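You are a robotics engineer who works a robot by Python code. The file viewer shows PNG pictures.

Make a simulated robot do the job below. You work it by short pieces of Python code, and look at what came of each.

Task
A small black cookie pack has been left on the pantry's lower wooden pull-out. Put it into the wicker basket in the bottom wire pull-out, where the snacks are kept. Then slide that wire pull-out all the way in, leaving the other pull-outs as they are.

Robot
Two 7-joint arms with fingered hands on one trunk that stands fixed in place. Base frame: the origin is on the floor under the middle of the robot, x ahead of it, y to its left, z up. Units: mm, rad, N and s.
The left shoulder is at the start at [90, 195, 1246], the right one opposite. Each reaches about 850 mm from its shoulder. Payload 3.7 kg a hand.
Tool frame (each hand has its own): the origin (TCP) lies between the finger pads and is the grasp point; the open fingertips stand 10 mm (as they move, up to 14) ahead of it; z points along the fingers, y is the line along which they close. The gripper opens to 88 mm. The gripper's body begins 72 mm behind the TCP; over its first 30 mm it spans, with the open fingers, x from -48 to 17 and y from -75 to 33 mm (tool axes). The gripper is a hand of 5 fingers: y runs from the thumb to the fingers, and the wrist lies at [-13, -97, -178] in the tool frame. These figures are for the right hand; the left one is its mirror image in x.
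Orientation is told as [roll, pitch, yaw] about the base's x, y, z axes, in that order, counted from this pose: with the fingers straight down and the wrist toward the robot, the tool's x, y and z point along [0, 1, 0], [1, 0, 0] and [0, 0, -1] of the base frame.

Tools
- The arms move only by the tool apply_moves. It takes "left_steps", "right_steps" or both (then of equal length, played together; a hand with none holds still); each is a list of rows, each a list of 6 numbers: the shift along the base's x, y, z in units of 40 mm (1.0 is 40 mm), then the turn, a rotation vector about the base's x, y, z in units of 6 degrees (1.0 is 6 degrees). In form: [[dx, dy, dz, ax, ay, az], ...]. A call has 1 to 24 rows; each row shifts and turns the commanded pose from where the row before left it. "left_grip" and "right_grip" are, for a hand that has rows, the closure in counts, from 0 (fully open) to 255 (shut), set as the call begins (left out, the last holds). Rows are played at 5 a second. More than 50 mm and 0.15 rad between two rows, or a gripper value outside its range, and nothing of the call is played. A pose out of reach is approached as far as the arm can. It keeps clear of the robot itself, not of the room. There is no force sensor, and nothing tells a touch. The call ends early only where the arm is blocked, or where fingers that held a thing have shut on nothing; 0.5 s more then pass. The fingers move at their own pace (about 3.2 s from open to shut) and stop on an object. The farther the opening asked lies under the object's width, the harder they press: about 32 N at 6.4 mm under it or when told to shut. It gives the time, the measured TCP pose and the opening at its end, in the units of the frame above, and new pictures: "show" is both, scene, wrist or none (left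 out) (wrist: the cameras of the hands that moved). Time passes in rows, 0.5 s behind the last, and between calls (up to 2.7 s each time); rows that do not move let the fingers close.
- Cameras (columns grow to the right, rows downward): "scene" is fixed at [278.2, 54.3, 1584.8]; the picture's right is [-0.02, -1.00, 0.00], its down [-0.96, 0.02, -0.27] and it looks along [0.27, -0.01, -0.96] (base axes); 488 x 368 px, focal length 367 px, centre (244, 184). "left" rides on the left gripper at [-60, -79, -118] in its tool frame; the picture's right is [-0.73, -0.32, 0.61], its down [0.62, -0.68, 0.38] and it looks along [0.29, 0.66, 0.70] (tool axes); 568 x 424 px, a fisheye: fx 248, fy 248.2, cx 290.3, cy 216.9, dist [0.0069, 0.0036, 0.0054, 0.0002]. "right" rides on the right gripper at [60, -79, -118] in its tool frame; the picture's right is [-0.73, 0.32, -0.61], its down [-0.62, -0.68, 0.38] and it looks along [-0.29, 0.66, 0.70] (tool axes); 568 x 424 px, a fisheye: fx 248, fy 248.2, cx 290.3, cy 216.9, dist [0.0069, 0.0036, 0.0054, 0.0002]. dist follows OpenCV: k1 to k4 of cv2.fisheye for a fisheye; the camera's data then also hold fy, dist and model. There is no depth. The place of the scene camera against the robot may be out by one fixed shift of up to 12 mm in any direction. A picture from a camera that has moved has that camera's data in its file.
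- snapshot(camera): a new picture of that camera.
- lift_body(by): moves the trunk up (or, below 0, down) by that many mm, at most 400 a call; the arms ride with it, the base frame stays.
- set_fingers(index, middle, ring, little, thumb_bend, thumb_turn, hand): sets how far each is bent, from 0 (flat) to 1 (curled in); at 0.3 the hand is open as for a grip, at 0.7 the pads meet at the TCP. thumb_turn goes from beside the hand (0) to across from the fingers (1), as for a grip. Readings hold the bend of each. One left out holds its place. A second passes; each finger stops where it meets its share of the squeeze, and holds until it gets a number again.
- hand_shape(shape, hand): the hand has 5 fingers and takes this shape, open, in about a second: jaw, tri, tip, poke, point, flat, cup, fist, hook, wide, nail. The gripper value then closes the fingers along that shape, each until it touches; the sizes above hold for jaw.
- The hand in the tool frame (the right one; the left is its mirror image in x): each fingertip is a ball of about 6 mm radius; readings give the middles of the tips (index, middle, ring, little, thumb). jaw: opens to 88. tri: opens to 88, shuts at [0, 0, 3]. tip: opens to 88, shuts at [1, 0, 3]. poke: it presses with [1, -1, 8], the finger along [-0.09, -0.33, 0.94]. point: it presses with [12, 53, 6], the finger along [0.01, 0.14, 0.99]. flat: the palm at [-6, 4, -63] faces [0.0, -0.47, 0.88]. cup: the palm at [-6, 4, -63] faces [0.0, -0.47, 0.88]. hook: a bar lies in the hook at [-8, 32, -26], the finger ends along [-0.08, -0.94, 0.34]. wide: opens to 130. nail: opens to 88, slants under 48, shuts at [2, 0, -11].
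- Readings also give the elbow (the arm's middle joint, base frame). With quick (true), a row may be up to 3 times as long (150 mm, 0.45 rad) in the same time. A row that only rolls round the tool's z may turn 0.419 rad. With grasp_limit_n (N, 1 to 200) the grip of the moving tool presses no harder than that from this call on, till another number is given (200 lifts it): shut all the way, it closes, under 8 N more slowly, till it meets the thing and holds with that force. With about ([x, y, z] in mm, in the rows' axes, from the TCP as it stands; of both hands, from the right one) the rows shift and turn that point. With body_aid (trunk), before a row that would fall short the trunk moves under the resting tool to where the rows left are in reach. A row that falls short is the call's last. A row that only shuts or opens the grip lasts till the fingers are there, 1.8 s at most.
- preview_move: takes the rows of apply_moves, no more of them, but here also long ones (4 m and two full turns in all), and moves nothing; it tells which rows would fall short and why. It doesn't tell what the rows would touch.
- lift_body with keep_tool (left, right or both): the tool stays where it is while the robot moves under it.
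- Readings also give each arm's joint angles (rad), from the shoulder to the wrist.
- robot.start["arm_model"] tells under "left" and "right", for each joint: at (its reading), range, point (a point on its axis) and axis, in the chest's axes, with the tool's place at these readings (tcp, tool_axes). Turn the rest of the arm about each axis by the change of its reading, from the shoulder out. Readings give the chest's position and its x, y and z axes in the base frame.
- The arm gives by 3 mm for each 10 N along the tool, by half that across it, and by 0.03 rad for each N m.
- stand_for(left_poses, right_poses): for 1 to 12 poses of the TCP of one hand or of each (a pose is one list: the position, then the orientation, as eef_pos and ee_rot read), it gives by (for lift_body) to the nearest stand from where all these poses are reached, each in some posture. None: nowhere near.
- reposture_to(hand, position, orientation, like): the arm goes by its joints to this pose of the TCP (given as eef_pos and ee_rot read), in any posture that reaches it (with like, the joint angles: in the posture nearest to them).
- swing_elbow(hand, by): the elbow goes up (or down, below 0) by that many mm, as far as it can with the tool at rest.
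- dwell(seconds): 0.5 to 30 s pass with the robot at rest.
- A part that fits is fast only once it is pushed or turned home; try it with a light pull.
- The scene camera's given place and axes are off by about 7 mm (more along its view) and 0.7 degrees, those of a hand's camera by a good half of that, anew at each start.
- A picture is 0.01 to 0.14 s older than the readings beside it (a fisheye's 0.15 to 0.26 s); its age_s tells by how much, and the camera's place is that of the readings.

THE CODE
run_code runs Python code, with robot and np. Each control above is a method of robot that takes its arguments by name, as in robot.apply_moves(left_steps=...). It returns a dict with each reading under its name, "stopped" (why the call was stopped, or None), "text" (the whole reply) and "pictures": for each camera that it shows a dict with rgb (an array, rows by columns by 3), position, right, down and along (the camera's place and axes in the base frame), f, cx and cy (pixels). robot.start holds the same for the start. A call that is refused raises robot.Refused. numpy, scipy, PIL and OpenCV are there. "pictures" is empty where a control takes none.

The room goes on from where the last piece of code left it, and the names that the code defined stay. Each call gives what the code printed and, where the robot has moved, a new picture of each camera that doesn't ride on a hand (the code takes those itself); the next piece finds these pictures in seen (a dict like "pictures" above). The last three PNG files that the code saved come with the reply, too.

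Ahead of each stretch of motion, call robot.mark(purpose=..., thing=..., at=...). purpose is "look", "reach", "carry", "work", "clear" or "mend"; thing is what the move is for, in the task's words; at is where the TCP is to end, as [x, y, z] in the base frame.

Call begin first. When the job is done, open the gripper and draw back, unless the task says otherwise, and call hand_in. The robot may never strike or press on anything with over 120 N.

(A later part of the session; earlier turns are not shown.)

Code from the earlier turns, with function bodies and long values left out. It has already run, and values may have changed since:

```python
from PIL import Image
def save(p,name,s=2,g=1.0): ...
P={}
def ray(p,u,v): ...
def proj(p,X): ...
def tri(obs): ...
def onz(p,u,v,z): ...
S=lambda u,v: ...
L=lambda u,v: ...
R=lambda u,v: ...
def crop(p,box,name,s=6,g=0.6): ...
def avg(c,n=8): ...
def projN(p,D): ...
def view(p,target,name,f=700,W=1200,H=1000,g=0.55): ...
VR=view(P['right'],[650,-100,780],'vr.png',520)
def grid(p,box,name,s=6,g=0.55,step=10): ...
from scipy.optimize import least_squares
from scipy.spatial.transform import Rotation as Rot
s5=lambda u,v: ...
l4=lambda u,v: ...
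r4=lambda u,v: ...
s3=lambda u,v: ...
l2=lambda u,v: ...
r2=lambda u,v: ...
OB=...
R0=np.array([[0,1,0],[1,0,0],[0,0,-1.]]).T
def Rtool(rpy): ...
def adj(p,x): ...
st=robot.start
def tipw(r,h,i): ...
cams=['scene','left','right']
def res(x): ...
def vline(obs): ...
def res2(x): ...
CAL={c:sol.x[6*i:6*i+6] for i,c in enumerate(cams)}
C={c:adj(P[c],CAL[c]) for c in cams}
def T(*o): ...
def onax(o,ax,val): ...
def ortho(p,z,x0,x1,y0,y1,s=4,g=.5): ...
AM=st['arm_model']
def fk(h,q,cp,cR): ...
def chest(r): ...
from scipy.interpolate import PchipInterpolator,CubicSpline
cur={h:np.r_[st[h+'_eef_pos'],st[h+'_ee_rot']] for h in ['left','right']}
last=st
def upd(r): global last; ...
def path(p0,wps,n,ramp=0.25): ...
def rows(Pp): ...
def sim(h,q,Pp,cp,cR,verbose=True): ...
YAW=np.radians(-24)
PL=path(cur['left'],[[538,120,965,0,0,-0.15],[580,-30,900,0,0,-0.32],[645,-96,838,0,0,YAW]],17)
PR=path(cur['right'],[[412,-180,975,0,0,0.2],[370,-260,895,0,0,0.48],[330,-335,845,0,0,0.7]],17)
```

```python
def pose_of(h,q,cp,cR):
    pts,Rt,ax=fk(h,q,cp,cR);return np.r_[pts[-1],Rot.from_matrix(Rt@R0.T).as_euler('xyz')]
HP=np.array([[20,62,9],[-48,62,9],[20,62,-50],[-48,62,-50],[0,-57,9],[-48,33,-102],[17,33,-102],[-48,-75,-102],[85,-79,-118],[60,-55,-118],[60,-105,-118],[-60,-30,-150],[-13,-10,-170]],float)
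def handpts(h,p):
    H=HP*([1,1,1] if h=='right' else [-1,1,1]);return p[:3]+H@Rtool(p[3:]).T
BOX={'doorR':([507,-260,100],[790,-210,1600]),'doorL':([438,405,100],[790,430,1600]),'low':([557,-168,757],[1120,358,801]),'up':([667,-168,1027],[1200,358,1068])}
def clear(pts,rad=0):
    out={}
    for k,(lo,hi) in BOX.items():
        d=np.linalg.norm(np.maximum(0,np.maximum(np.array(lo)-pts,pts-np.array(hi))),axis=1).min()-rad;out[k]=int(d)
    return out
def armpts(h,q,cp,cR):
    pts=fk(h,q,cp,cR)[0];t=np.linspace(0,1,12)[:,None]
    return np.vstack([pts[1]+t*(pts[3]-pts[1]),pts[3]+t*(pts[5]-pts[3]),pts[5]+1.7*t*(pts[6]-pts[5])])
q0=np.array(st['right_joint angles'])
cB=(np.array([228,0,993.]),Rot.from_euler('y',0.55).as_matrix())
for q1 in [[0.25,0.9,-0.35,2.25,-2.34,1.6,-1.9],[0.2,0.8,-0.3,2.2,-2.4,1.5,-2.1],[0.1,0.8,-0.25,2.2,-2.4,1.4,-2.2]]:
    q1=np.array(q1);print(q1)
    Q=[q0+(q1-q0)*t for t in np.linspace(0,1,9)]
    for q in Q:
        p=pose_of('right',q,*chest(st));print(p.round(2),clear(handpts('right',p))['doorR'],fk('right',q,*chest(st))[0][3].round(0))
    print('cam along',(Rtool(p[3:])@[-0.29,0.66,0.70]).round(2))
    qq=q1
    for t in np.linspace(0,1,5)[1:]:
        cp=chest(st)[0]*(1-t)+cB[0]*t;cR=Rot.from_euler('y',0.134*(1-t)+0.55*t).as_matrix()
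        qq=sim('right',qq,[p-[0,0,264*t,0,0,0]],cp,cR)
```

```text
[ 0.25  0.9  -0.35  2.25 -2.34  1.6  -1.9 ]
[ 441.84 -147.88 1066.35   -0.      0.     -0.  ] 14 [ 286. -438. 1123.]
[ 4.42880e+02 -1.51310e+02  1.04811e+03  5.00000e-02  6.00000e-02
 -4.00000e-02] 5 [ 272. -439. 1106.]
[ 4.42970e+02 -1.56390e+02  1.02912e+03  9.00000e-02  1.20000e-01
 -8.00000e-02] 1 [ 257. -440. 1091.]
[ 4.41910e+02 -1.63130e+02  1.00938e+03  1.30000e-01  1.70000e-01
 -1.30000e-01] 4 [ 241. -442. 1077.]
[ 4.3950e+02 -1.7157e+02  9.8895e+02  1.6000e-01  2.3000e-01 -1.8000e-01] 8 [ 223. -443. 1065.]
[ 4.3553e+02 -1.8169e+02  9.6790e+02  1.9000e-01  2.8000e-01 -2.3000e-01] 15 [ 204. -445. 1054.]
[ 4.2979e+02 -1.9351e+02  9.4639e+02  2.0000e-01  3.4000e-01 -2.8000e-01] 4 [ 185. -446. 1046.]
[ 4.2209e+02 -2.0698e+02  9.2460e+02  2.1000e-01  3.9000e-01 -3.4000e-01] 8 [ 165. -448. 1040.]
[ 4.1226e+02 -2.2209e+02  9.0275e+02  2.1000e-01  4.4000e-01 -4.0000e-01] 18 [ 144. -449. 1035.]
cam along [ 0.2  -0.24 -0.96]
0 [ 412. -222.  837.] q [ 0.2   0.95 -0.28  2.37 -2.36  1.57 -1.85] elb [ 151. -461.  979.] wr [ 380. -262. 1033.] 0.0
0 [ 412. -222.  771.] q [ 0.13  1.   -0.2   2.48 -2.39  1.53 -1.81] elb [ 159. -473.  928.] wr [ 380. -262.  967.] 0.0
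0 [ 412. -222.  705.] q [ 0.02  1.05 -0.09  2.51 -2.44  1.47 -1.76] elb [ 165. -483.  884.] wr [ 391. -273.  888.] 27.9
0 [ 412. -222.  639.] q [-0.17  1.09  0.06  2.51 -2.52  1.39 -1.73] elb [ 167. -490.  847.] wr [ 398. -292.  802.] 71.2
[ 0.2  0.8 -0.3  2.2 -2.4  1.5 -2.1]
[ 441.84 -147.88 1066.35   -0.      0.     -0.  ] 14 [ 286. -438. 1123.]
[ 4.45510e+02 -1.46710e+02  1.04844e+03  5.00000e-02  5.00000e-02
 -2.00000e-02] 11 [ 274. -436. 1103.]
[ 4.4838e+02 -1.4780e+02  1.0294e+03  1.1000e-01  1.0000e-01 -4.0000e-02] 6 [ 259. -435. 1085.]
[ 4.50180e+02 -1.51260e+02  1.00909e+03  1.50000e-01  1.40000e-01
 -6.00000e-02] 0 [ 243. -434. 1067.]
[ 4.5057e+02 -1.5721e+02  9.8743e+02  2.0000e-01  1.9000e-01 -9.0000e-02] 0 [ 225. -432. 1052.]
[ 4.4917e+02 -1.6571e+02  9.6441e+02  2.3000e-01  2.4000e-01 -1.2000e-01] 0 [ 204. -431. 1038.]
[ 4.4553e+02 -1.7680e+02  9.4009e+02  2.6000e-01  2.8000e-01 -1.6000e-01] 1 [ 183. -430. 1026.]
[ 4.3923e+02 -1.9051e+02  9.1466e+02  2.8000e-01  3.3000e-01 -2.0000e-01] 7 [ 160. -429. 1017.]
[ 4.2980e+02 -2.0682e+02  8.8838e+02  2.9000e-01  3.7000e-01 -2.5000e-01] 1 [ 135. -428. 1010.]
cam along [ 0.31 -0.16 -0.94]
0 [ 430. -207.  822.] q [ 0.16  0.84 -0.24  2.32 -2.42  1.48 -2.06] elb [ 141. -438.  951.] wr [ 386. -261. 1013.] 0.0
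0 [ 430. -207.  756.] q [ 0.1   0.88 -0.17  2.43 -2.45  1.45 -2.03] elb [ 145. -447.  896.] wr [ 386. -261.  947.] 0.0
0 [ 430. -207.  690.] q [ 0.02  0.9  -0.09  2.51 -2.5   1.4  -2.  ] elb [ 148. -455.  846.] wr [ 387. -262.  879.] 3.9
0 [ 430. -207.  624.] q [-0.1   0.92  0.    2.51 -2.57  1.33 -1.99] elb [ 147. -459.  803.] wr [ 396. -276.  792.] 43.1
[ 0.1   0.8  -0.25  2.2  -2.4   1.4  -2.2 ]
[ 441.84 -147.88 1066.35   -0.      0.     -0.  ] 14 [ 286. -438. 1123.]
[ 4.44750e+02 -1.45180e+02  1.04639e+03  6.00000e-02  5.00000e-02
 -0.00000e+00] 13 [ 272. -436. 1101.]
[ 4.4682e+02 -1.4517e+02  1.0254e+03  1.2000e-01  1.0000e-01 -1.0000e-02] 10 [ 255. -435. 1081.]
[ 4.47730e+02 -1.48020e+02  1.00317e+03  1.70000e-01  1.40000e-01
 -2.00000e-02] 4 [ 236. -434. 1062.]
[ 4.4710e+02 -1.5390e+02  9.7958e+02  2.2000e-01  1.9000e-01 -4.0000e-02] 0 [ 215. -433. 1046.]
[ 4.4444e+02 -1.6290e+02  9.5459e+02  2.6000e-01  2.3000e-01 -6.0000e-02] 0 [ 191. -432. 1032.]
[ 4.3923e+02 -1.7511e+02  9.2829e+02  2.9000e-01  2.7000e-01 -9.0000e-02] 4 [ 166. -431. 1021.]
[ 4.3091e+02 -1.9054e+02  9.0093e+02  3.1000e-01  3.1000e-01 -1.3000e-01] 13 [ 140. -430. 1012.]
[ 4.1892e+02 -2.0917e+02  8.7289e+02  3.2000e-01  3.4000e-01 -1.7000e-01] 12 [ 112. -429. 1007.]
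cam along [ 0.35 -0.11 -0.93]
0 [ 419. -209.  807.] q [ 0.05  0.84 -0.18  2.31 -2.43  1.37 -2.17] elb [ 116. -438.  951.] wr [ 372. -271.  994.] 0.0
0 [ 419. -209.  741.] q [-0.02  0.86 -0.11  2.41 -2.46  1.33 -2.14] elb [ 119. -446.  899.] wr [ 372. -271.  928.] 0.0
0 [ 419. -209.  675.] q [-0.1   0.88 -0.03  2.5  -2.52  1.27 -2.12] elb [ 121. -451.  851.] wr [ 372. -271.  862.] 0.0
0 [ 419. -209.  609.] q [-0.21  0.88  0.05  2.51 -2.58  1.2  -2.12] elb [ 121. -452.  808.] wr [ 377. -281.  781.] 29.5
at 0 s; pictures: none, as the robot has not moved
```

```python
np.set_printoptions(suppress=True,linewidth=200)
c0=chest(st)
def cost(q):
    pts,Rt,ax=fk('right',q,*c0)
    cam=Rt@[-0.29,0.66,0.70]
    return np.r_[(pts[-1]-[330,-370,850])/[20,20,40],(pts[5][1]+440)/15,(cam-[0.66,0.2,-0.72])*4,(q-q0)*1.0,max(0,pts[3][2]-1100)/15,max(0,0.7-q[5])*10,max(0,-2.6-q[6])*10,max(0,-2.5-q[4])*10]
q1=least_squares(cost,q0).x
print(q1.round(2),pose_of('right',q1,*c0).round(2),fk('right',q1,*c0)[0].round(0),fk('right',q1,*c0)[1]@[-0.29,0.66,0.70])
qm=(q0+q1)/2
def cost2(q):
    pts,Rt,ax=fk('right',q,*c0)
    return np.r_[(pts[-1]-[385,-205,930])/[8,10,30],(q-qm)*3,max(0,q[3]-2.42)*30]
qm=least_squares(cost2,qm).x
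cs=CubicSpline([0,.5,1],[q0,qm,q1])
for t in np.linspace(0,1,13):
    q=cs(t);p=pose_of('right',q,*c0);print(q.round(2),p.round(2),clear(handpts('right',p))['doorR'],fk('right',q,*c0)[0][3].round(0))
qq=q1
for t in np.linspace(0,1,5)[1:]:
    cp=chest(st)[0]*(1-t)+cB[0]*t;cR=Rot.from_euler('y',0.134*(1-t)+0.55*t).as_matrix()
    qq=sim('right',qq,[p-[0,0,264*t,0,0,0]],cp,cR)
n=17
t=(np.arange(n)+.5)/n;v=np.minimum(1,np.minimum(t,1-t)/.25+0.12);s=np.r_[0,np.cumsum(v)]/v.sum()
PR=np.array([pose_of('right',cs(u),*c0) for u in s]);PR+=cur['right']-PR[0]
sim('right',q0,PR,*c0)
print(robot.preview_move(left_steps=rows(PL),right_steps=rows(PR))['text'])
print(np.array(rows(PR)).round(2))
for p in PL[::2]: print(clear(handpts('left',p)))
print(clear(handpts('left',PL[-1])))
```

```text
[-0.36  0.01  0.86  2.01 -1.91  1.21 -2.22] [ 332.88 -369.88  852.94    1.28    0.74   -0.91] [[  91. -125. 1245.]
 [  91. -195. 1245.]
 [  44. -196. 1158.]
 [ -49. -220.  943.]
 [  16. -297.  925.]
 [ 167. -440.  946.]
 [ 210. -427.  915.]
 [ 333. -370.  853.]] [ 0.56934292  0.2261605  -0.79647457]
[ 1.06  0.88 -0.87  2.51 -2.34  1.84 -1.91] [ 441.84 -147.88 1066.35   -0.      0.     -0.  ] 14 [ 286. -438. 1123.]
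[ 0.86  0.88 -0.72  2.46 -2.3   1.85 -1.94] [ 430.62 -161.88 1033.15    0.04    0.15   -0.06] 11 [ 260. -438. 1090.]
[ 0.68  0.86 -0.57  2.42 -2.26  1.86 -1.98] [ 418.45 -172.8  1004.52    0.1     0.28   -0.1 ] 22 [ 232. -436. 1062.]
[ 0.51  0.83 -0.42  2.38 -2.22  1.85 -2.01] [ 406.91 -181.31  980.26    0.17    0.39   -0.14] 35 [ 203. -432. 1038.]
[ 0.36  0.78 -0.27  2.33 -2.18  1.82 -2.04] [ 397.17 -188.44  959.92    0.26    0.49   -0.17] 33 [ 173. -424. 1017.]
[ 0.22  0.73 -0.13  2.29 -2.15  1.79 -2.07] [ 389.97 -195.57  942.97    0.37    0.57   -0.19] 37 [ 142. -414.  998.]
[ 0.09  0.66  0.02  2.25 -2.11  1.74 -2.1 ] [ 385.55 -204.36  928.77    0.5     0.63   -0.22] 43 [ 110. -400.  982.]
[-0.02  0.58  0.16  2.21 -2.08  1.69 -2.12] [ 383.53 -216.64  916.64    0.64    0.67   -0.26] 48 [  78. -382.  969.]
[-0.12  0.49  0.3   2.17 -2.04  1.62 -2.14] [ 382.71 -234.25  905.73    0.79    0.69   -0.32] 59 [  47. -360.  958.]
[-0.2   0.39  0.45  2.13 -2.01  1.53 -2.17] [ 380.91 -258.64  895.09    0.93    0.7    -0.41] 68 [  18. -333.  950.]
[-0.27  0.27  0.59  2.09 -1.97  1.44 -2.18] [ 374.86 -290.4   883.58    1.07    0.71   -0.54] 87 [  -9. -301.  945.]
[-0.32  0.15  0.72  2.05 -1.94  1.33 -2.2 ] [ 360.38 -328.56  869.95    1.19    0.72   -0.7 ] 131 [ -32. -263.  942.]
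[-0.36  0.01  0.86  2.01 -1.91  1.21 -2.22] [ 332.88 -369.88  852.94    1.28    0.74   -0.91] 194 [ -49. -220.  943.]
0 [ 333. -370.  787.] q [-0.36 -0.02  0.9   2.03 -1.81  1.2  -2.28] elb [ -42. -213.  894.] wr [ 167. -440.  880.] 0.0
0 [ 333. -370.  721.] q [-0.35 -0.04  0.93  2.04 -1.71  1.19 -2.36] elb [ -32. -206.  847.] wr [ 167. -440.  814.] 0.0
0 [ 333. -370.  655.] q [-0.34 -0.06  0.95  2.03 -1.61  1.18 -2.45] elb [ -18. -198.  801.] wr [ 167. -440.  748.] 0.0
0 [ 333. -370.  589.] q [-0.32 -0.09  0.98  2.01 -1.51  1.18 -2.55] elb [   0. -190.  755.] wr [ 167. -440.  682.] 0.0
0 [ 440. -148. 1066.] q [ 1.06  0.89 -0.87  2.51 -2.34  1.84 -1.91] elb [ 285. -438. 1123.] wr [ 345. -161. 1244.] 0.8
2 [ 434. -157. 1045.] q [ 1.    0.92 -0.85  2.49 -2.29  1.8  -1.89] elb [ 271. -447. 1119.] wr [ 353. -171. 1230.] 0.0
4 [ 416. -173. 1002.] q [ 0.87  1.01 -0.82  2.42 -2.18  1.69 -1.85] elb [ 238. -465. 1114.] wr [ 370. -199. 1198.] 0.0
6 [ 397. -187.  963.] q [ 0.71  1.12 -0.76  2.35 -2.04  1.49 -1.83] elb [ 198. -486. 1120.] wr [ 379. -239. 1158.] 0.0
8 [ 386. -200.  934.] q [ 0.52  1.25 -0.71  2.27 -1.91  1.19 -1.82] elb [ 158. -505. 1140.] wr [ 376. -287. 1117.] 0.0
10 [ 382. -221.  913.] q [ 0.3   1.41 -0.68  2.2  -1.75  0.77 -1.81] elb [ 126. -521. 1179.] wr [ 353. -341. 1074.] 0.0
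12 [ 379. -260.  894.] q [ 0.09  1.58 -0.75  2.13 -1.46  0.23 -1.92] elb [ 112. -528. 1227.] wr [ 306. -393. 1028.] 0.0
14 [ 364. -319.  873.] q [ 0.34  1.64 -1.3   2.06 -1.69 -0.29 -1.5 ] elb [ 100. -529. 1242.] wr [ 234. -431.  981.] 0.0
16 [ 339. -361.  856.] q [ 0.27  1.63 -1.43  2.02 -1.49 -0.62 -1.55] elb [  97. -529. 1236.] wr [ 178. -440.  952.] 0.0
17 [ 332. -370.  852.] q [ 0.25  1.62 -1.45  2.01 -1.46 -0.69 -1.55] elb [  96. -529. 1233.] wr [ 166. -440.  946.] 0.0
every row is in reach
left fingertips at the last pose, as now bent (base frame): [[688.0, -121.0, 836.0], [694.0, -108.0, 835.0], [700.0, -95.0, 838.0], [703.0, -83.0, 854.0], [599.0, -76.0, 838.0]]
right fingertips at the last pose, as now bent (base frame): [[358.0, -398.0, 824.0], [351.0, -394.0, 813.0], [340.0, -391.0, 804.0], [321.0, -397.0, 799.0], [310.0, -339.0, 887.0]]
[[-0.05 -0.08 -0.18  0.08  0.29 -0.13]
 [-0.11 -0.15 -0.35  0.18  0.57 -0.24]
 [-0.18 -0.2  -0.48  0.31  0.8  -0.34]
 [-0.25 -0.22 -0.58  0.51  0.96 -0.44]
 [-0.25 -0.19 -0.53  0.66  0.88 -0.49]
 [-0.22 -0.16 -0.45  0.78  0.72 -0.55]
 [-0.17 -0.15 -0.39  0.88  0.55 -0.65]
 [-0.12 -0.17 -0.33  0.96  0.37 -0.78]
 [-0.07 -0.22 -0.29  1.    0.2  -0.95]
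 [-0.03 -0.31 -0.25  1.01  0.03 -1.13]
 [-0.02 -0.42 -0.23  0.97 -0.12 -1.34]
 [-0.05 -0.55 -0.23  0.9  -0.24 -1.56]
 [-0.13 -0.69 -0.25  0.8  -0.33 -1.78]
 [-0.26 -0.77 -0.27  0.64 -0.35 -1.89]
 [-0.33 -0.63 -0.24  0.4  -0.26 -1.54]
 [-0.3  -0.43 -0.18  0.23 -0.16 -1.09]
 [-0.17 -0.21 -0.1   0.11 -0.07 -0.56]]
{'doorR': 415, 'doorL': 59, 'low': 188, 'up': 80}
{'doorR': 393, 'doorL': 82, 'low': 185, 'up': 78}
{'doorR': 343, 'doorL': 135, 'low': 176, 'up': 73}
{'doorR': 286, 'doorL': 197, 'low': 161, 'up': 64}
{'doorR': 230, 'doorL': 257, 'low': 143, 'up': 58}
{'doorR': 175, 'doorL': 317, 'low': 118, 'up': 60}
{'doorR': 126, 'doorL': 366, 'low': 89, 'up': 47}
{'doorR': 88, 'doorL': 404, 'low': 56, 'up': 58}
{'doorR': 71, 'doorL': 423, 'low': 32, 'up': 34}
{'doorR': 68, 'doorL': 426, 'low': 27, 'up': 32}
at 0 s; pictures: scene
```

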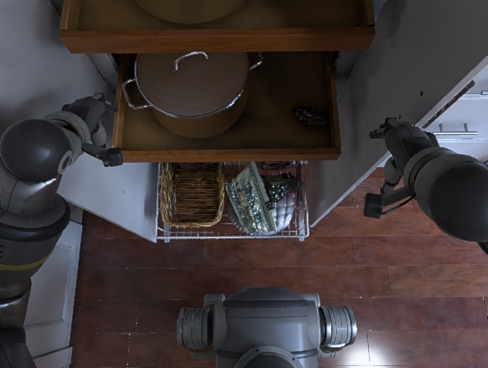

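```python
for fin in [[0,0,0.5],[0.3,0.15,0.3],[0.45,0.25,0.2]]:
    f=np.array(fin)
    PR=path(cur['right'],[[420,-150,980,*(f*0.1+[0,.1,0])],[375,-215,890,*(f*0.45+[0,.12,0])],[325,-345,830,*f]],17)
    print(fin,[clear(handpts('right',p))['doorR'] for p in PR])
    qq=sim('right',q0,PR,*c0)
    for t in np.linspace(0,1,5)[1:]:
        cp=chest(st)[0]*(1-t)+cB[0]*t;cR=Rot.from_euler('y',0.134*(1-t)+0.55*t).as_matrix()
        qq=sim('right',qq,[PR[-1]-[0,0,264*t,0,0,0]],cp,cR)
    print(robot.preview_move(left_steps=rows(PL),right_steps=rows(PR))['text'].split('\n')[0])
```

```text
[0, 0, 0.5] [14, 15, 15, 17, 19, 24, 28, 34, 43, 52, 60, 69, 81, 96, 113, 127, 137, 142]
0 [ 440. -148. 1066.] q [ 1.06  0.89 -0.87  2.51 -2.34  1.84 -1.91] elb [ 285. -438. 1123.] wr [ 345. -161. 1244.] 0.8
2 [ 437. -148. 1046.] q [ 1.01  0.9  -0.89  2.51 -2.37  1.8  -1.91] elb [ 277. -441. 1116.] wr [ 346. -161. 1226.] 0.0
4 [ 427. -149. 1002.] q [ 0.92  0.93 -0.95  2.49 -2.44  1.71 -1.93] elb [ 257. -448. 1103.] wr [ 346. -164. 1187.] 0.0
6 [ 410. -157.  955.] q [ 0.8   1.   -1.01  2.48 -2.55  1.56 -1.97] elb [ 227. -462. 1097.] wr [ 335. -176. 1142.] 0.0
8 [ 389. -189.  913.] q [ 0.66  1.17 -1.05  2.47 -2.62  1.31 -2.04] elb [ 182. -491. 1119.] wr [ 317. -214. 1101.] 0.0
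10 [ 370. -226.  882.] q [ 0.56  1.33 -1.09  2.43 -2.68  1.04 -2.11] elb [ 148. -511. 1154.] wr [ 300. -256. 1070.] 0.0
12 [ 352. -265.  857.] q [ 0.47  1.47 -1.13  2.37 -2.77  0.76 -2.14] elb [ 123. -523. 1192.] wr [ 281. -304. 1043.] 0.0
14 [ 336. -309.  839.] q [ 0.41  1.59 -1.2   2.27 -2.86  0.45 -2.08] elb [ 107. -528. 1227.] wr [ 261. -358. 1021.] 19.0
16 [ 327. -339.  831.] q [ 0.93  1.65 -1.76  2.19 -2.86  0.27 -2.09] elb [  91. -529. 1239.] wr [ 249. -394. 1011.] 36.5
17 [ 325. -345.  830.] q [ 1.27  1.67 -2.1   2.17 -2.86  0.23 -2.21] elb [  79. -529. 1235.] wr [ 247. -402. 1008.] 18.5
0 [ 325. -345.  764.] q [ 1.69  1.8  -2.44  2.23 -2.86  0.23 -2.42] elb [  69. -523. 1164.] wr [ 246. -403.  942.] 0.8
0 [ 325. -345.  698.] q [ 1.79  1.93 -2.49  2.27 -2.86  0.2  -2.53] elb [  68. -513. 1102.] wr [ 246. -403.  876.] 0.0
0 [ 325. -345.  632.] q [ 1.87  2.04 -2.53  2.29 -2.86  0.15 -2.64] elb [  70. -500. 1044.] wr [ 246. -403.  810.] 0.0
0 [ 325. -345.  566.] q [ 1.93  2.14 -2.57  2.3  -2.86  0.09 -2.74] elb [  78. -484.  990.] wr [ 247. -403.  744.] 1.2
every row is in reach
[0.3, 0.15, 0.3] [14, 14, 15, 16, 18, 22, 26, 33, 42, 51, 60, 72, 86, 95, 107, 118, 127, 131]
0 [ 440. -148. 1066.] q [ 1.06  0.89 -0.87  2.51 -2.34  1.84 -1.91] elb [ 285. -438. 1123.] wr [ 345. -161. 1244.] 0.8
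2 [ 437. -148. 1046.] q [ 1.01  0.9  -0.89  2.51 -2.37  1.8  -1.91] elb [ 277. -441. 1116.] wr [ 346. -161. 1227.] 0.0
4 [ 427. -149. 1003.] q [ 0.91  0.94 -0.94  2.49 -2.43  1.7  -1.92] elb [ 256. -449. 1103.] wr [ 347. -166. 1189.] 0.0
6 [ 411. -156.  957.] q [ 0.79  1.   -0.98  2.47 -2.49  1.55 -1.94] elb [ 226. -463. 1098.] wr [ 341. -180. 1146.] 0.0
8 [ 390. -187.  915.] q [ 0.65  1.17 -0.99  2.44 -2.5   1.28 -1.99] elb [ 180. -492. 1121.] wr [ 329. -222. 1105.] 0.0
10 [ 371. -223.  884.] q [ 0.53  1.34 -1.01  2.39 -2.51  0.97 -2.05] elb [ 144. -513. 1159.] wr [ 314. -271. 1073.] 0.0
12 [ 353. -263.  858.] q [ 0.44  1.48 -1.05  2.3  -2.48  0.67 -2.13] elb [ 122. -524. 1197.] wr [ 300. -323. 1045.] 0.0
14 [ 336. -308.  839.] q [ 0.38  1.59 -1.1   2.18 -2.33  0.37 -2.33] elb [ 109. -528. 1228.] wr [ 286. -381. 1022.] 0.0
16 [ 327. -339.  831.] q [ 0.32  1.63 -1.1   2.09 -1.95  0.21 -2.74] elb [ 105. -529. 1242.] wr [ 278. -420. 1011.] 0.0
17 [ 325. -345.  830.] q [ 0.3   1.64 -1.09  2.07 -1.8   0.18 -2.9 ] elb [ 105. -529. 1245.] wr [ 276. -428. 1009.] 0.0
0 [ 325. -345.  764.] q [ 0.52  1.7  -1.32  2.13 -2.16  0.09 -2.58] elb [ 133. -529. 1197.] wr [ 276. -428.  943.] 0.0
0 [ 325. -345.  698.] q [ 1.    1.76 -1.77  2.18 -2.48  0.07 -2.36] elb [ 143. -527. 1137.] wr [ 276. -428.  877.] 0.0
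0 [ 325. -345.  632.] q [ 1.34  1.84 -2.07  2.22 -2.64  0.04 -2.29] elb [ 150. -523. 1076.] wr [ 276. -428.  811.] 0.0
0 [ 325. -345.  566.] q [ 1.56  1.92 -2.26  2.24 -2.73  0.01 -2.31] elb [ 157. -516. 1016.] wr [ 276. -428.  745.] 0.0
every row is in reach
[0.45, 0.25, 0.2] [14, 14, 15, 16, 18, 21, 26, 34, 43, 53, 63, 73, 82, 91, 104, 117, 126, 132]
0 [ 440. -148. 1066.] q [ 1.06  0.89 -0.87  2.51 -2.34  1.84 -1.91] elb [ 285. -438. 1123.] wr [ 345. -161. 1244.] 0.8
2 [ 437. -148. 1046.] q [ 1.01  0.9  -0.89  2.51 -2.37  1.8  -1.91] elb [ 276. -441. 1116.] wr [ 346. -162. 1227.] 0.0
4 [ 427. -149. 1003.] q [ 0.91  0.94 -0.93  2.49 -2.42  1.7  -1.91] elb [ 255. -449. 1103.] wr [ 347. -168. 1188.] 0.0
6 [ 411. -156.  957.] q [ 0.78  1.01 -0.96  2.46 -2.46  1.54 -1.93] elb [ 224. -464. 1098.] wr [ 344. -184. 1146.] 0.0
8 [ 390. -187.  915.] q [ 0.63  1.18 -0.96  2.42 -2.44  1.25 -1.97] elb [ 178. -493. 1123.] wr [ 335. -228. 1106.] 0.0
10 [ 371. -223.  884.] q [ 0.51  1.35 -0.97  2.36 -2.41  0.94 -2.03] elb [ 142. -514. 1161.] wr [ 322. -280. 1072.] 0.0
12 [ 353. -263.  859.] q [ 0.42  1.49 -1.01  2.26 -2.32  0.63 -2.14] elb [ 121. -525. 1199.] wr [ 308. -335. 1043.] 0.0
14 [ 336. -308.  839.] q [ 0.37  1.58 -1.07  2.12 -1.98  0.36 -2.5 ] elb [ 110. -528. 1226.] wr [ 296. -395. 1018.] 0.0
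16 [ 327. -339.  831.] q [ 0.35  1.61 -1.11  2.02 -1.43  0.27 -3.  ] elb [ 107. -529. 1236.] wr [ 289. -435. 1006.] 11.0
17 [ 325. -345.  830.] q [ 0.42  1.62 -1.19  1.99 -1.31  0.28 -3.  ] elb [ 105. -529. 1237.] wr [ 289. -443. 1004.] 37.1
0 [ 325. -345.  764.] q [ 0.85  1.68 -1.59  2.06 -1.3   0.2  -3.  ] elb [ 126. -529. 1185.] wr [ 289. -442.  938.] 50.3
0 [ 325. -345.  698.] q [ 1.56  1.79 -2.21  2.12 -1.41  0.25 -3.  ] elb [ 118. -525. 1115.] wr [ 289. -443.  872.] 52.9
0 [ 325. -345.  632.] q [ 2.04  2.03 -2.51  2.16 -1.53  0.45 -3.  ] elb [  77. -502. 1022.] wr [ 290. -443.  806.] 64.4
0 [ 325. -345.  566.] q [ 2.22  2.24 -2.53  2.18 -1.56  0.6  -3.  ] elb [  56. -467.  939.] wr [ 291. -444.  740.] 89.9
right hand would fall short: row 17 (row 17: joint 7 at its end (1 is at the shoulder); short by 7.0 mm and 0.017 rad; another posture of the arm reaches the last pose; with body_aid the robot looks for a place from which the rows are in reach)
at 0 s; pictures: scene
```

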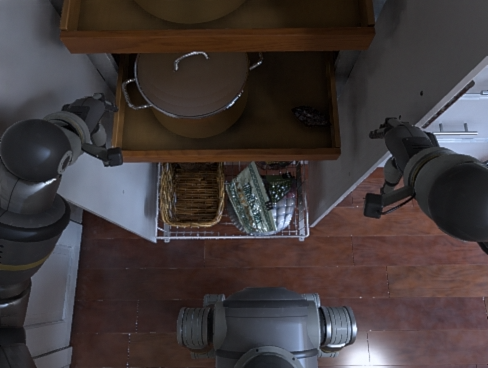

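```python
for fin in [[335,-370,890,0.2,0.25,0.35],[330,-380,900,0.25,0.25,0.2],[325,-370,880,0.25,0.35,0.35]]:
    f=np.array(fin[3:])
    PR=path(cur['right'],[[418,-152,985,*(f*0.1+[0,.12,0])],[372,-230,915,*(f*0.45+[0,.14,0])],fin],17)
    print(fin,[clear(handpts('right',p))['doorR'] for p in PR])
    qq=sim('right',q0,PR,*c0)
    for t in np.linspace(0,1,5)[1:]:
        cp=chest(st)[0]*(1-t)+cB[0]*t;cR=Rot.from_euler('y',0.134*(1-t)+0.55*t).as_matrix()
        qq=sim('right',qq,[PR[-1]-[0,0,264*t,0,0,0]],cp,cR)
    print(robot.preview_move(left_steps=rows(PL),right_steps=rows(PR))['text'].split('\n')[0])
    Rt=Rtool(f);cam=dict(P['right'],position=PR[-1][:3]-[0,0,264]+Rt@[60,-79,-118],right=Rt@[-0.73,0.32,-0.61],down=Rt@[-0.62,-0.68,0.38],along=Rt@[-0.29,0.66,0.70])
    print([proj(cam,X).round(0) for X in [[430,100,360],[790,100,360],[570,240,350]]])
```

```text
[335, -370, 890, 0.2, 0.25, 0.35] [14, 14, 15, 16, 18, 21, 26, 34, 43, 52, 62, 76, 85, 93, 105, 117, 126, 130]
0 [ 440. -148. 1066.] q [ 1.06  0.89 -0.87  2.51 -2.34  1.84 -1.91] elb [ 285. -438. 1123.] wr [ 345. -161. 1244.] 0.8
2 [ 437. -148. 1047.] q [ 1.02  0.9  -0.89  2.51 -2.36  1.81 -1.91] elb [ 277. -441. 1117.] wr [ 346. -161. 1228.] 0.0
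4 [ 426. -150. 1006.] q [ 0.93  0.93 -0.93  2.48 -2.39  1.72 -1.93] elb [ 259. -448. 1105.] wr [ 349. -166. 1193.] 0.0
6 [ 409. -159.  967.] q [ 0.82  1.   -0.96  2.47 -2.41  1.6  -1.96] elb [ 232. -462. 1102.] wr [ 346. -181. 1158.] 0.0
8 [ 387. -196.  932.] q [ 0.7   1.18 -0.95  2.45 -2.38  1.35 -2.05] elb [ 185. -494. 1129.] wr [ 337. -225. 1126.] 0.0
10 [ 369. -239.  912.] q [ 0.6   1.38 -0.96  2.42 -2.33  1.08 -2.16] elb [ 145. -518. 1176.] wr [ 325. -277. 1106.] 0.0
12 [ 354. -283.  900.] q [ 0.53  1.56 -0.99  2.36 -2.24  0.8  -2.31] elb [ 117. -528. 1226.] wr [ 314. -330. 1093.] 0.0
14 [ 342. -331.  892.] q [ 0.48  1.69 -1.03  2.25 -2.01  0.55 -2.61] elb [ 100. -528. 1265.] wr [ 306. -387. 1084.] 0.0
16 [ 336. -363.  890.] q [ 0.44  1.75 -1.04  2.17 -1.73  0.45 -2.92] elb [  95. -527. 1284.] wr [ 304. -425. 1081.] 0.0
17 [ 335. -370.  890.] q [ 0.44  1.76 -1.04  2.15 -1.66  0.44 -3.  ] elb [  94. -527. 1287.] wr [ 303. -433. 1080.] 0.5
0 [ 335. -370.  824.] q [ 0.45  1.87 -1.09  2.23 -1.73  0.29 -2.95] elb [ 129. -521. 1253.] wr [ 303. -433. 1014.] 0.0
0 [ 335. -370.  758.] q [ 0.53  1.94 -1.2   2.29 -1.91  0.17 -2.82] elb [ 161. -515. 1210.] wr [ 303. -433.  948.] 0.0
0 [ 335. -370.  692.] q [ 0.75  1.99 -1.42  2.34 -2.13  0.11 -2.7 ] elb [ 178. -511. 1153.] wr [ 303. -432.  882.] 0.0
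0 [ 335. -370.  626.] q [ 1.    2.04 -1.64  2.38 -2.28  0.08 -2.66] elb [ 189. -505. 1094.] wr [ 303. -432.  816.] 0.0
every row is in reach
[array([143.,  84.]), array([260.,  47.]), array([170.,  43.])]
[330, -380, 900, 0.25, 0.25, 0.2] [14, 14, 15, 16, 18, 22, 27, 36, 46, 56, 68, 76, 84, 97, 114, 128, 139, 145]
0 [ 440. -148. 1066.] q [ 1.06  0.89 -0.87  2.51 -2.34  1.84 -1.91] elb [ 285. -438. 1123.] wr [ 345. -161. 1244.] 0.8
2 [ 437. -148. 1047.] q [ 1.02  0.9  -0.89  2.51 -2.36  1.81 -1.91] elb [ 277. -441. 1116.] wr [ 346. -161. 1228.] 0.0
4 [ 426. -150. 1006.] q [ 0.92  0.93 -0.93  2.48 -2.39  1.72 -1.92] elb [ 258. -448. 1105.] wr [ 349. -166. 1193.] 0.0
6 [ 409. -160.  965.] q [ 0.82  1.   -0.96  2.47 -2.42  1.6  -1.94] elb [ 230. -462. 1101.] wr [ 345. -181. 1157.] 0.0
8 [ 386. -198.  929.] q [ 0.68  1.19 -0.95  2.45 -2.39  1.34 -2.  ] elb [ 181. -496. 1130.] wr [ 335. -228. 1123.] 0.0
10 [ 367. -242.  913.] q [ 0.57  1.41 -0.94  2.42 -2.34  1.05 -2.07] elb [ 140. -520. 1182.] wr [ 321. -281. 1106.] 0.0
12 [ 351. -288.  905.] q [ 0.5   1.61 -0.98  2.37 -2.25  0.75 -2.19] elb [ 111. -529. 1240.] wr [ 307. -337. 1097.] 0.0
14 [ 338. -339.  901.] q [ 0.44  1.76 -1.02  2.26 -2.02  0.48 -2.46] elb [  95. -527. 1286.] wr [ 296. -398. 1091.] 0.0
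16 [ 331. -373.  900.] q [ 0.37  1.83 -1.02  2.18 -1.68  0.35 -2.81] elb [  92. -523. 1308.] wr [ 291. -437. 1088.] 0.0
17 [ 330. -380.  900.] q [ 0.37  1.84 -1.03  2.15 -1.59  0.34 -2.91] elb [  91. -523. 1311.] wr [ 290. -446. 1088.] 0.0
0 [ 330. -380.  834.] q [ 0.39  1.94 -1.09  2.23 -1.64  0.18 -2.88] elb [ 129. -515. 1276.] wr [ 290. -446. 1022.] 0.0
0 [ 330. -380.  768.] q [ 0.54  2.   -1.25  2.29 -1.79  0.08 -2.8 ] elb [ 156. -509. 1226.] wr [ 290. -446.  956.] 0.0
0 [ 330. -380.  702.] q [ 0.77  2.04 -1.47  2.33 -1.93  0.04 -2.76] elb [ 170. -505. 1168.] wr [ 290. -446.  890.] 0.0
0 [ 330. -380.  636.] q [ 0.96  2.09 -1.65  2.36 -2.01 -0.01 -2.79] elb [ 186. -498. 1110.] wr [ 290. -446.  824.] 0.0
every row is in reach
[array([117., 104.]), array([226.,  48.]), array([137.,  59.])]
[325, -370, 880, 0.25, 0.35, 0.35] [14, 14, 15, 16, 18, 21, 25, 33, 42, 51, 62, 77, 85, 95, 109, 122, 131, 136]
0 [ 440. -148. 1066.] q [ 1.06  0.89 -0.87  2.51 -2.34  1.84 -1.91] elb [ 285. -438. 1123.] wr [ 345. -161. 1244.] 0.8
2 [ 437. -148. 1046.] q [ 1.02  0.9  -0.89  2.51 -2.36  1.81 -1.91] elb [ 277. -441. 1116.] wr [ 347. -161. 1228.] 0.0
4 [ 426. -150. 1005.] q [ 0.92  0.93 -0.93  2.48 -2.39  1.72 -1.93] elb [ 258. -448. 1105.] wr [ 350. -167. 1193.] 0.0
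6 [ 409. -160.  966.] q [ 0.82  1.   -0.95  2.46 -2.39  1.59 -1.97] elb [ 231. -463. 1102.] wr [ 349. -183. 1158.] 0.0
8 [ 387. -198.  932.] q [ 0.7   1.19 -0.94  2.43 -2.33  1.35 -2.07] elb [ 185. -495. 1131.] wr [ 343. -229. 1128.] 0.0
10 [ 367. -240.  911.] q [ 0.6   1.38 -0.94  2.39 -2.24  1.09 -2.2 ] elb [ 147. -517. 1174.] wr [ 334. -281. 1106.] 0.0
12 [ 350. -284.  894.] q [ 0.53  1.53 -0.98  2.31 -2.11  0.85 -2.39] elb [ 121. -527. 1217.] wr [ 326. -334. 1090.] 0.0
14 [ 335. -332.  883.] q [ 0.49  1.65 -1.02  2.2  -1.87  0.65 -2.7 ] elb [ 105. -529. 1252.] wr [ 318. -390. 1077.] 0.0
16 [ 327. -363.  880.] q [ 0.47  1.71 -1.04  2.12 -1.64  0.57 -2.97] elb [  99. -528. 1269.] wr [ 314. -427. 1073.] 0.0
17 [ 325. -370.  880.] q [ 0.46  1.72 -1.05  2.11 -1.59  0.56 -3.  ] elb [  98. -528. 1272.] wr [ 313. -434. 1072.] 6.8
0 [ 325. -370.  814.] q [ 0.46  1.82 -1.08  2.19 -1.61  0.41 -3.  ] elb [ 131. -524. 1238.] wr [ 313. -434. 1006.] 4.6
0 [ 325. -370.  748.] q [ 0.47  1.91 -1.13  2.26 -1.68  0.26 -2.99] elb [ 170. -518. 1200.] wr [ 313. -434.  940.] 0.0
0 [ 325. -370.  682.] q [ 0.56  1.97 -1.26  2.31 -1.86  0.14 -2.87] elb [ 204. -513. 1152.] wr [ 313. -434.  874.] 0.0
0 [ 325. -370.  616.] q [ 0.79  2.   -1.48  2.35 -2.08  0.1  -2.76] elb [ 220. -509. 1093.] wr [ 313. -434.  808.] 0.0
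every row is in reach
[array([154.,  73.]), array([272.,  30.]), array([180.,  31.])]
at 0 s; pictures: scene
```

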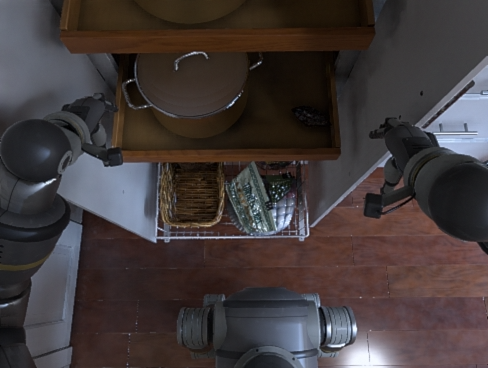

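```python
fin=[330,-350,810,0.24,0.14,0.4];f=np.array(fin[3:])
PR=path(cur['right'],[[416,-148,980,*(f*0.1+[0,.12,0])],[368,-212,885,*(f*0.45+[0,.12,0])],fin],17)
print([clear(handpts('right',p))['doorR'] for p in PR])
pv=robot.preview_move(left_steps=rows(PL),right_steps=rows(PR))['text'];print(pv)
if pv.startswith('every row'):
    robot.mark(purpose='reach',thing='small black cookie pack',at=[645,-96,838])
    r=robot.apply_moves(left_steps=rows(PL),right_steps=rows(PR),left_grip=40,show='both');upd(r)
    P1={c:avg(c,5) for c in cams}
    save(P1['left'],'left.png',2,.55);save(P1['right'],'right.png',2,.55);save(P1['scene'],'scene.png',3,.55)
```

```text
[14, 15, 15, 17, 21, 26, 32, 39, 49, 58, 65, 74, 87, 101, 109, 118, 125, 129]
right hand would fall short: row 17 (row 17: joint 7 at its end (1 is at the shoulder); short by 3.0 mm and 0.0 rad; another posture of the arm reaches the last pose; with body_aid the robot looks for a place from which the rows are in reach)
left fingertips at the last pose, as now bent (base frame): [[688.0, -121.0, 836.0], [694.0, -108.0, 835.0], [700.0, -95.0, 838.0], [703.0, -83.0, 854.0], [599.0, -76.0, 838.0]]
right fingertips at the last pose, as now bent (base frame): [[373.0, -326.0, 803.0], [378.0, -338.0, 799.0], [384.0, -351.0, 798.0], [390.0, -366.0, 811.0], [284.0, -368.0, 817.0]]
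at 0 s; pictures: scene
```

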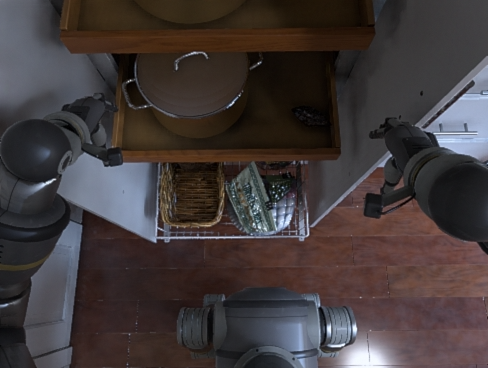

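```python
fin=[330,-350,840,0.15,0.12,0.3];f=np.array(fin[3:])
PR=path(cur['right'],[[416,-148,980,*(f*0.1+[0,.12,0])],[368,-215,893,*(f*0.45+[0,.12,0])],fin],17)
print([clear(handpts('right',p))['doorR'] for p in PR])
pv=robot.preview_move(left_steps=rows(PL),right_steps=rows(PR))['text'];print(pv)
if pv.startswith('every row'):
    robot.mark(purpose='reach',thing='small black cookie pack',at=[645,-96,838])
    r=robot.apply_moves(left_steps=rows(PL),right_steps=rows(PR),left_grip=40,show='both');upd(r)
    P1={c:avg(c,5) for c in cams}
    save(P1['left'],'left.png',2,.55);save(P1['right'],'right.png',2,.55);save(P1['scene'],'scene.png',3,.55)
```

```text
[14, 14, 15, 17, 20, 25, 31, 38, 49, 58, 66, 76, 90, 99, 108, 118, 125, 129]
every row is in reach
left fingertips at the last pose, as now bent (base frame): [[688.0, -121.0, 836.0], [694.0, -108.0, 835.0], [700.0, -95.0, 838.0], [703.0, -83.0, 854.0], [599.0, -76.0, 838.0]]
right fingertips at the last pose, as now bent (base frame): [[375.0, -330.0, 834.0], [380.0, -343.0, 831.0], [384.0, -357.0, 831.0], [388.0, -371.0, 845.0], [283.0, -364.0, 846.0]]
clock: 3.9
left_eef_pos: [645.6, -95.8, 839.1]
left_ee_rot: [0.001, 0.003, -0.416]
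left_finger_gap: 73.1
left_shape: jaw
left_bend: [0.36, 0.36, 0.36, 0.39, 0.37, 0.98]
left_fingertips: [[-5.1, 43.3, 3.0], [9.4, 42.8, 2.5], [23.0, 44.3, 0.5], [36.3, 41.1, -13.4], [-0.2, -44.1, 2.1]]
left_joint angles: [0.911, -0.021, -0.913, 1.098, 0.318, -1.045, 0.442]
left_elbow: [336.3, 165.1, 1021.5]
right_eef_pos: [330.0, -350.9, 840.0]
right_ee_rot: [0.147, 0.118, 0.301]
right_finger_gap: 87.7
right_shape: jaw
right_bend: [0.3, 0.3, 0.3, 0.3, 0.3, 0.97]
right_fingertips: [[4.9, 49.0, 2.3], [-9.4, 49.1, 2.7], [-23.7, 49.8, 0.8], [-36.4, 47.3, -16.1], [-0.3, -50.3, 1.2]]
right_joint angles: [0.401, 1.667, -1.183, 2.154, -2.522, 0.267, -2.271]
right_elbow: [99.6, -527.1, 1252.8]
left joints allow a turn about the tool's z of: [1.047, -1.222]
right joints allow a turn about the tool's z of: [5.934, 0.0]
trunk travel left (down, up): [-264.0, 151.0]
chest position: [71.2, 0.0, 1247.9]
chest axes: [[0.991, 0.0, -0.1338], [0.0, 1.0, -0.0001], [0.1338, 0.0001, 0.991]]
at 4 s; pictures: scene, left.png, right.png, scene.png
```

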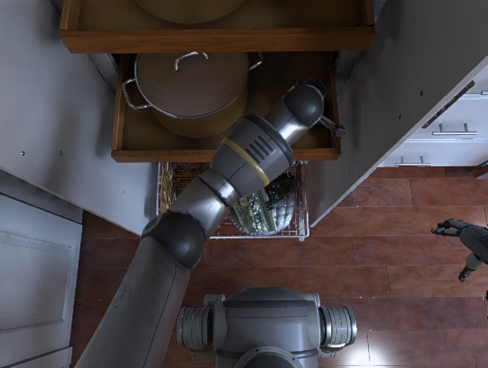

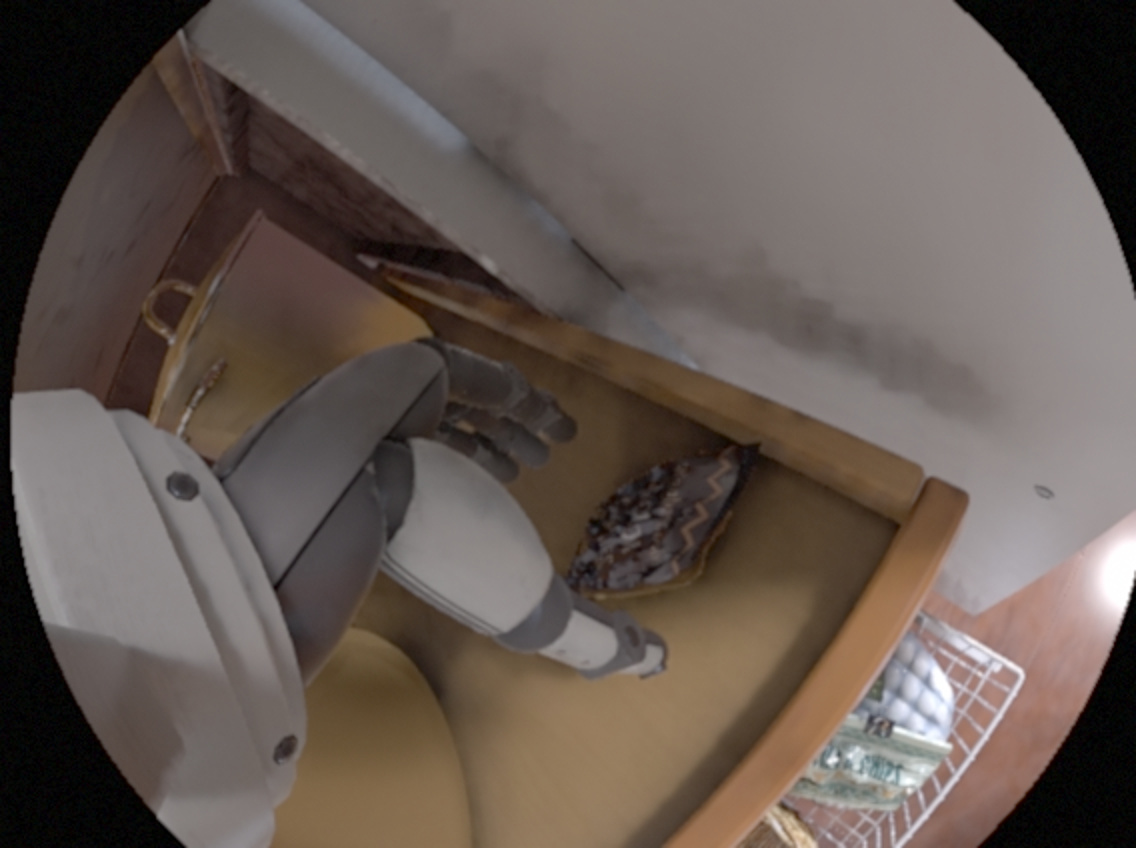

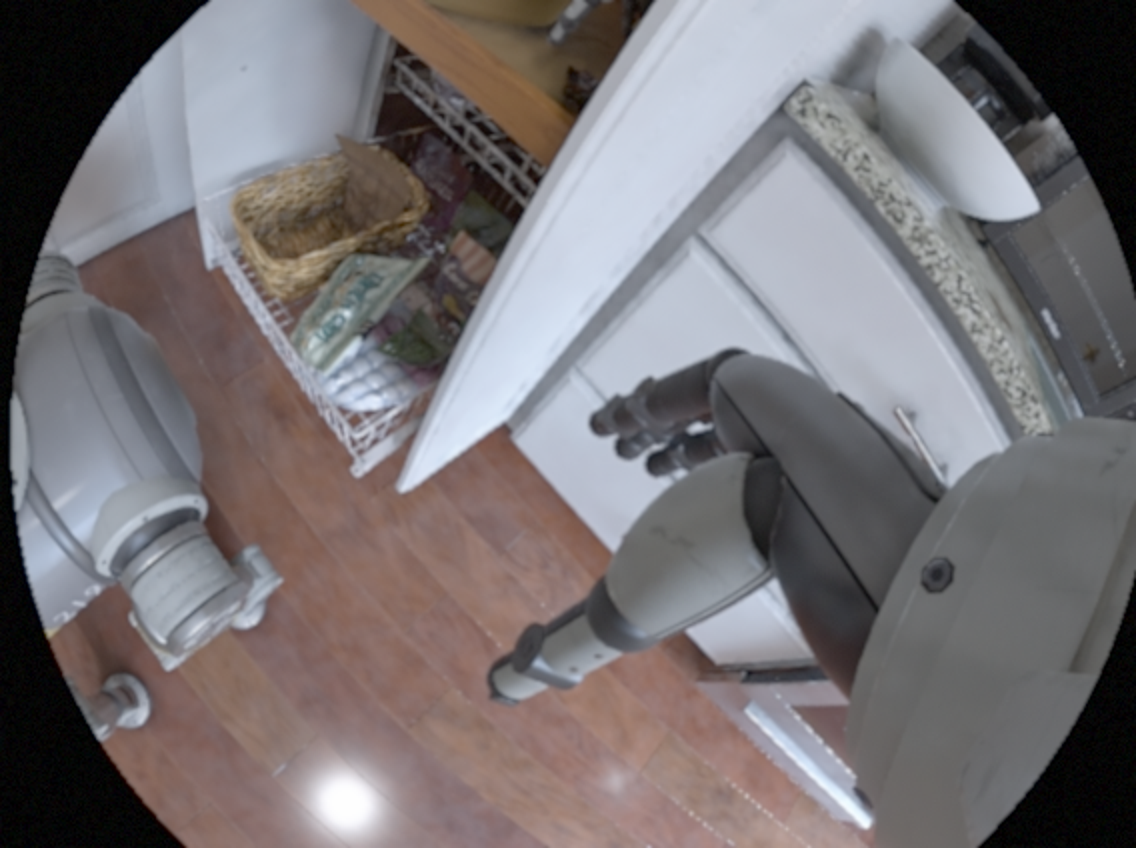

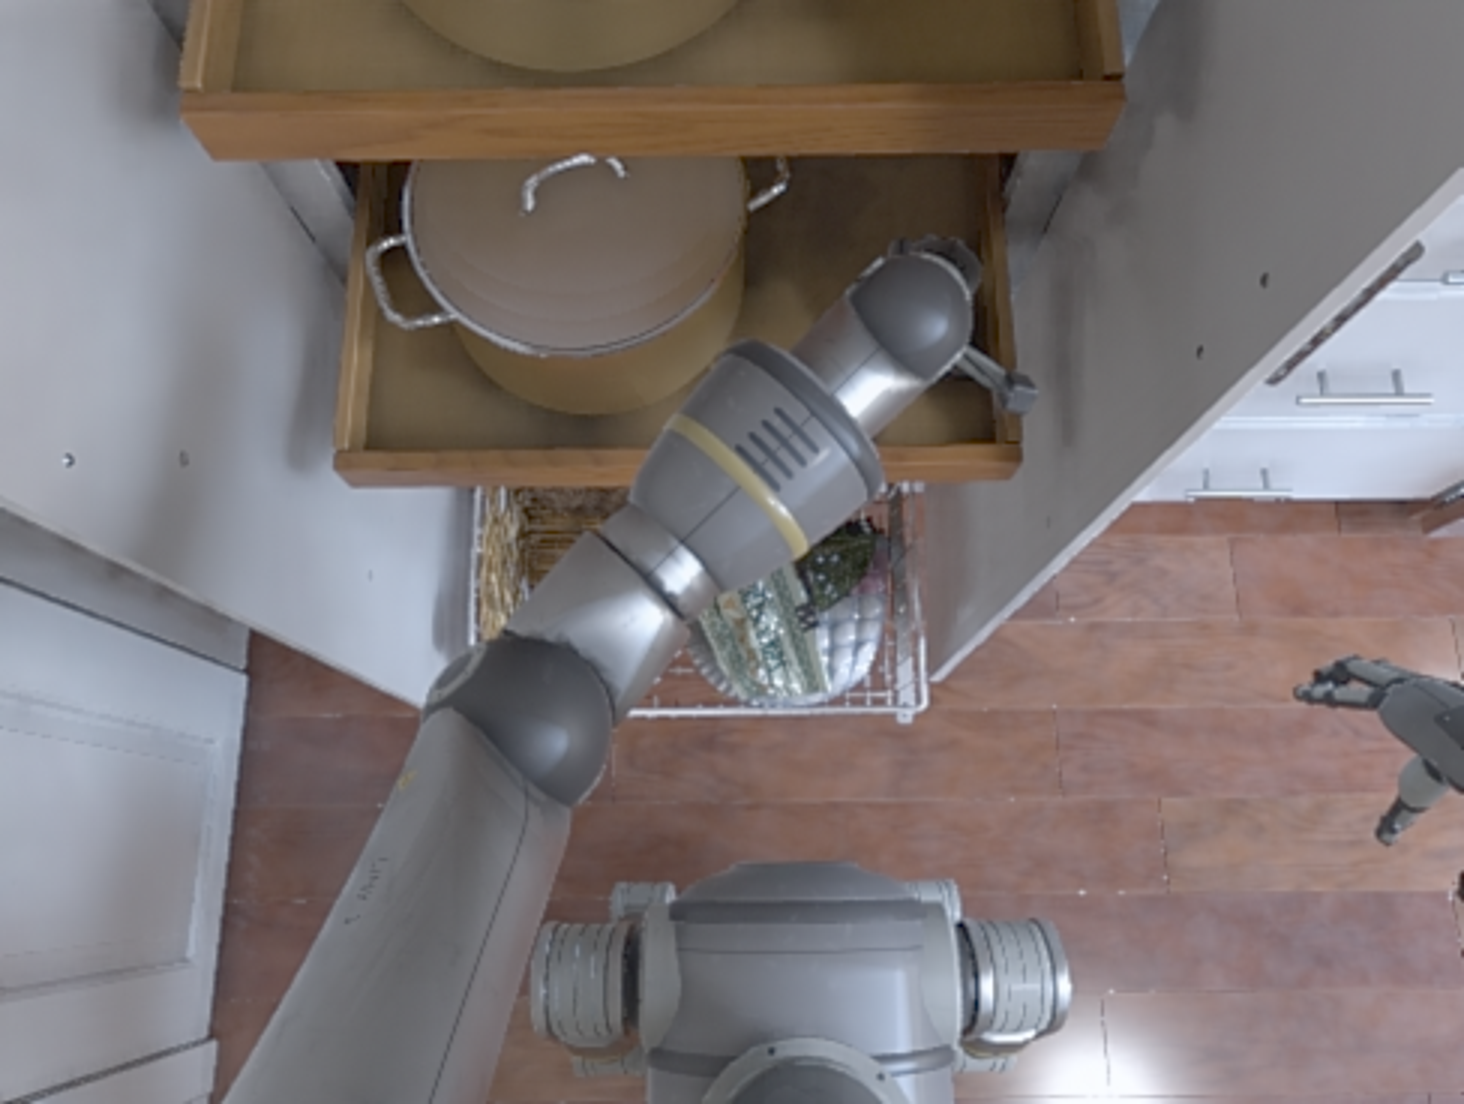

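```python
C1={c:adj(P1[c],CAL[c]) for c in cams}
C['l1']=C1['left'];C['r1']=C1['right'];C['l1raw']=P1['left']
a2=lambda u,v:('l1',u/2-.5,v/2-.5)
b2=lambda u,v:('r1',u/2-.5,v/2-.5)
print('packR',T(a2(761,443),*OB['packR']))
print('packL',T(a2(565,585),*OB['packL']))
print('lowFRtop',T(a2(968,495),*OB['lowFRtop']))
print('lowFRtopback',T(a2(930,477),*OB['lowFRtopback']))
print('floor corner',onax(a2(898,525),1,-152),onax(a2(898,525),0,574),onax(a2(560,362),1,-152))
print('wireFR',T(a2(1024,673),b2(356,449),*OB['wireFR']))
print('wireFL',T(b2(205,201),*OB['wireFL']))
print('doorRspot',T(a2(1044,491),*OB['doorRspot']))
print('doorRbot',T(b2(396,487),*OB['doorRbot']))
print('clip',T(a2(880,727),*OB['clip']))
print('greenTop',T(b2(432,259),*OB['greenTop']))
Image.fromarray(np.vstack([np.hstack([ortho(C[c],z,600,715,-170,-45) for c in ['scene','left','l1']]) for z in [772,786]])).save('c1.png')
grid(P1['left'],(250,190,400,345),'c2.png',7)
VR1=view(C1['right'],[620,150,380],'vr.png',1100,1300,1000)
for z in [400,350,300,270]:
    print(z,[robot.stand_for(left_poses=[[x,180,z,0,0,0]]).get('by') for x in [340,380,430,500,560,600,650,700,740,780]])
```

```text
packR (array([ 634. , -152.8,  788.2]), [[-1.9, -1.2], [0.0, 0.9], [-0.2, -0.1]])
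packL (array([676.1, -60.6, 788.8]), [[-1.0, -1.0], [0.1, -0.1], [0.2, 0.1], [-0.5, 0.2]])
lowFRtop (array([ 553.9, -162.3,  808.6]), [[0.1, -0.7], [-0.1, 0.1], [0.0, -0.1]])
lowFRtopback (array([ 566.5, -161.1,  812.9]), [[-0.5, -1.3], [-0.1, 0.6], [0.1, -0.4]])
floor corner [ 574.6 -152.   769.9] [ 574.  -151.3  773.8] [ 799.6 -152.   757.9]
wireFR (array([ 428.8, -156.1,  355.5]), [[-1.3, -1.8], [0.3, -1.7], [-0.0, 0.6], [0.4, 1.1], [0.3, 1.1]])
wireFL (array([432.7, 345.7, 373.3]), [[-2.5, 1.0], [0.3, -0.9], [0.5, -1.1], [0.4, -1.6]])
doorRspot (array([ 527.9, -199.1,  738. ]), [[-0.1, -1.0], [0.0, 0.6], [-0.0, -0.7]])
doorRbot (array([ 494.3, -201. ,  158. ]), [[0.4, 0.0], [0.2, -0.2], [-0.6, 0.2]])
clip (array([532.9, -27.5, 376.2]), [[-1.2, -0.7], [0.2, 0.1], [0.6, 0.0], [-0.7, 0.1]])
greenTop (array([687.3,  20.9, 394.7]), [[-0.8, 0.4], [1.0, -0.5], [-0.4, -0.7]])
400 [None, None, None, -100.0, None, None, None, None, None, None]
350 [None, None, None, None, None, None, None, None, None, None]
300 [None, None, None, None, None, None, None, None, None, None]
270 [None, None, None, None, None, None, None, None, None, None]
at 4 s; pictures: scene, c1.png, c2.png, vr.png
```

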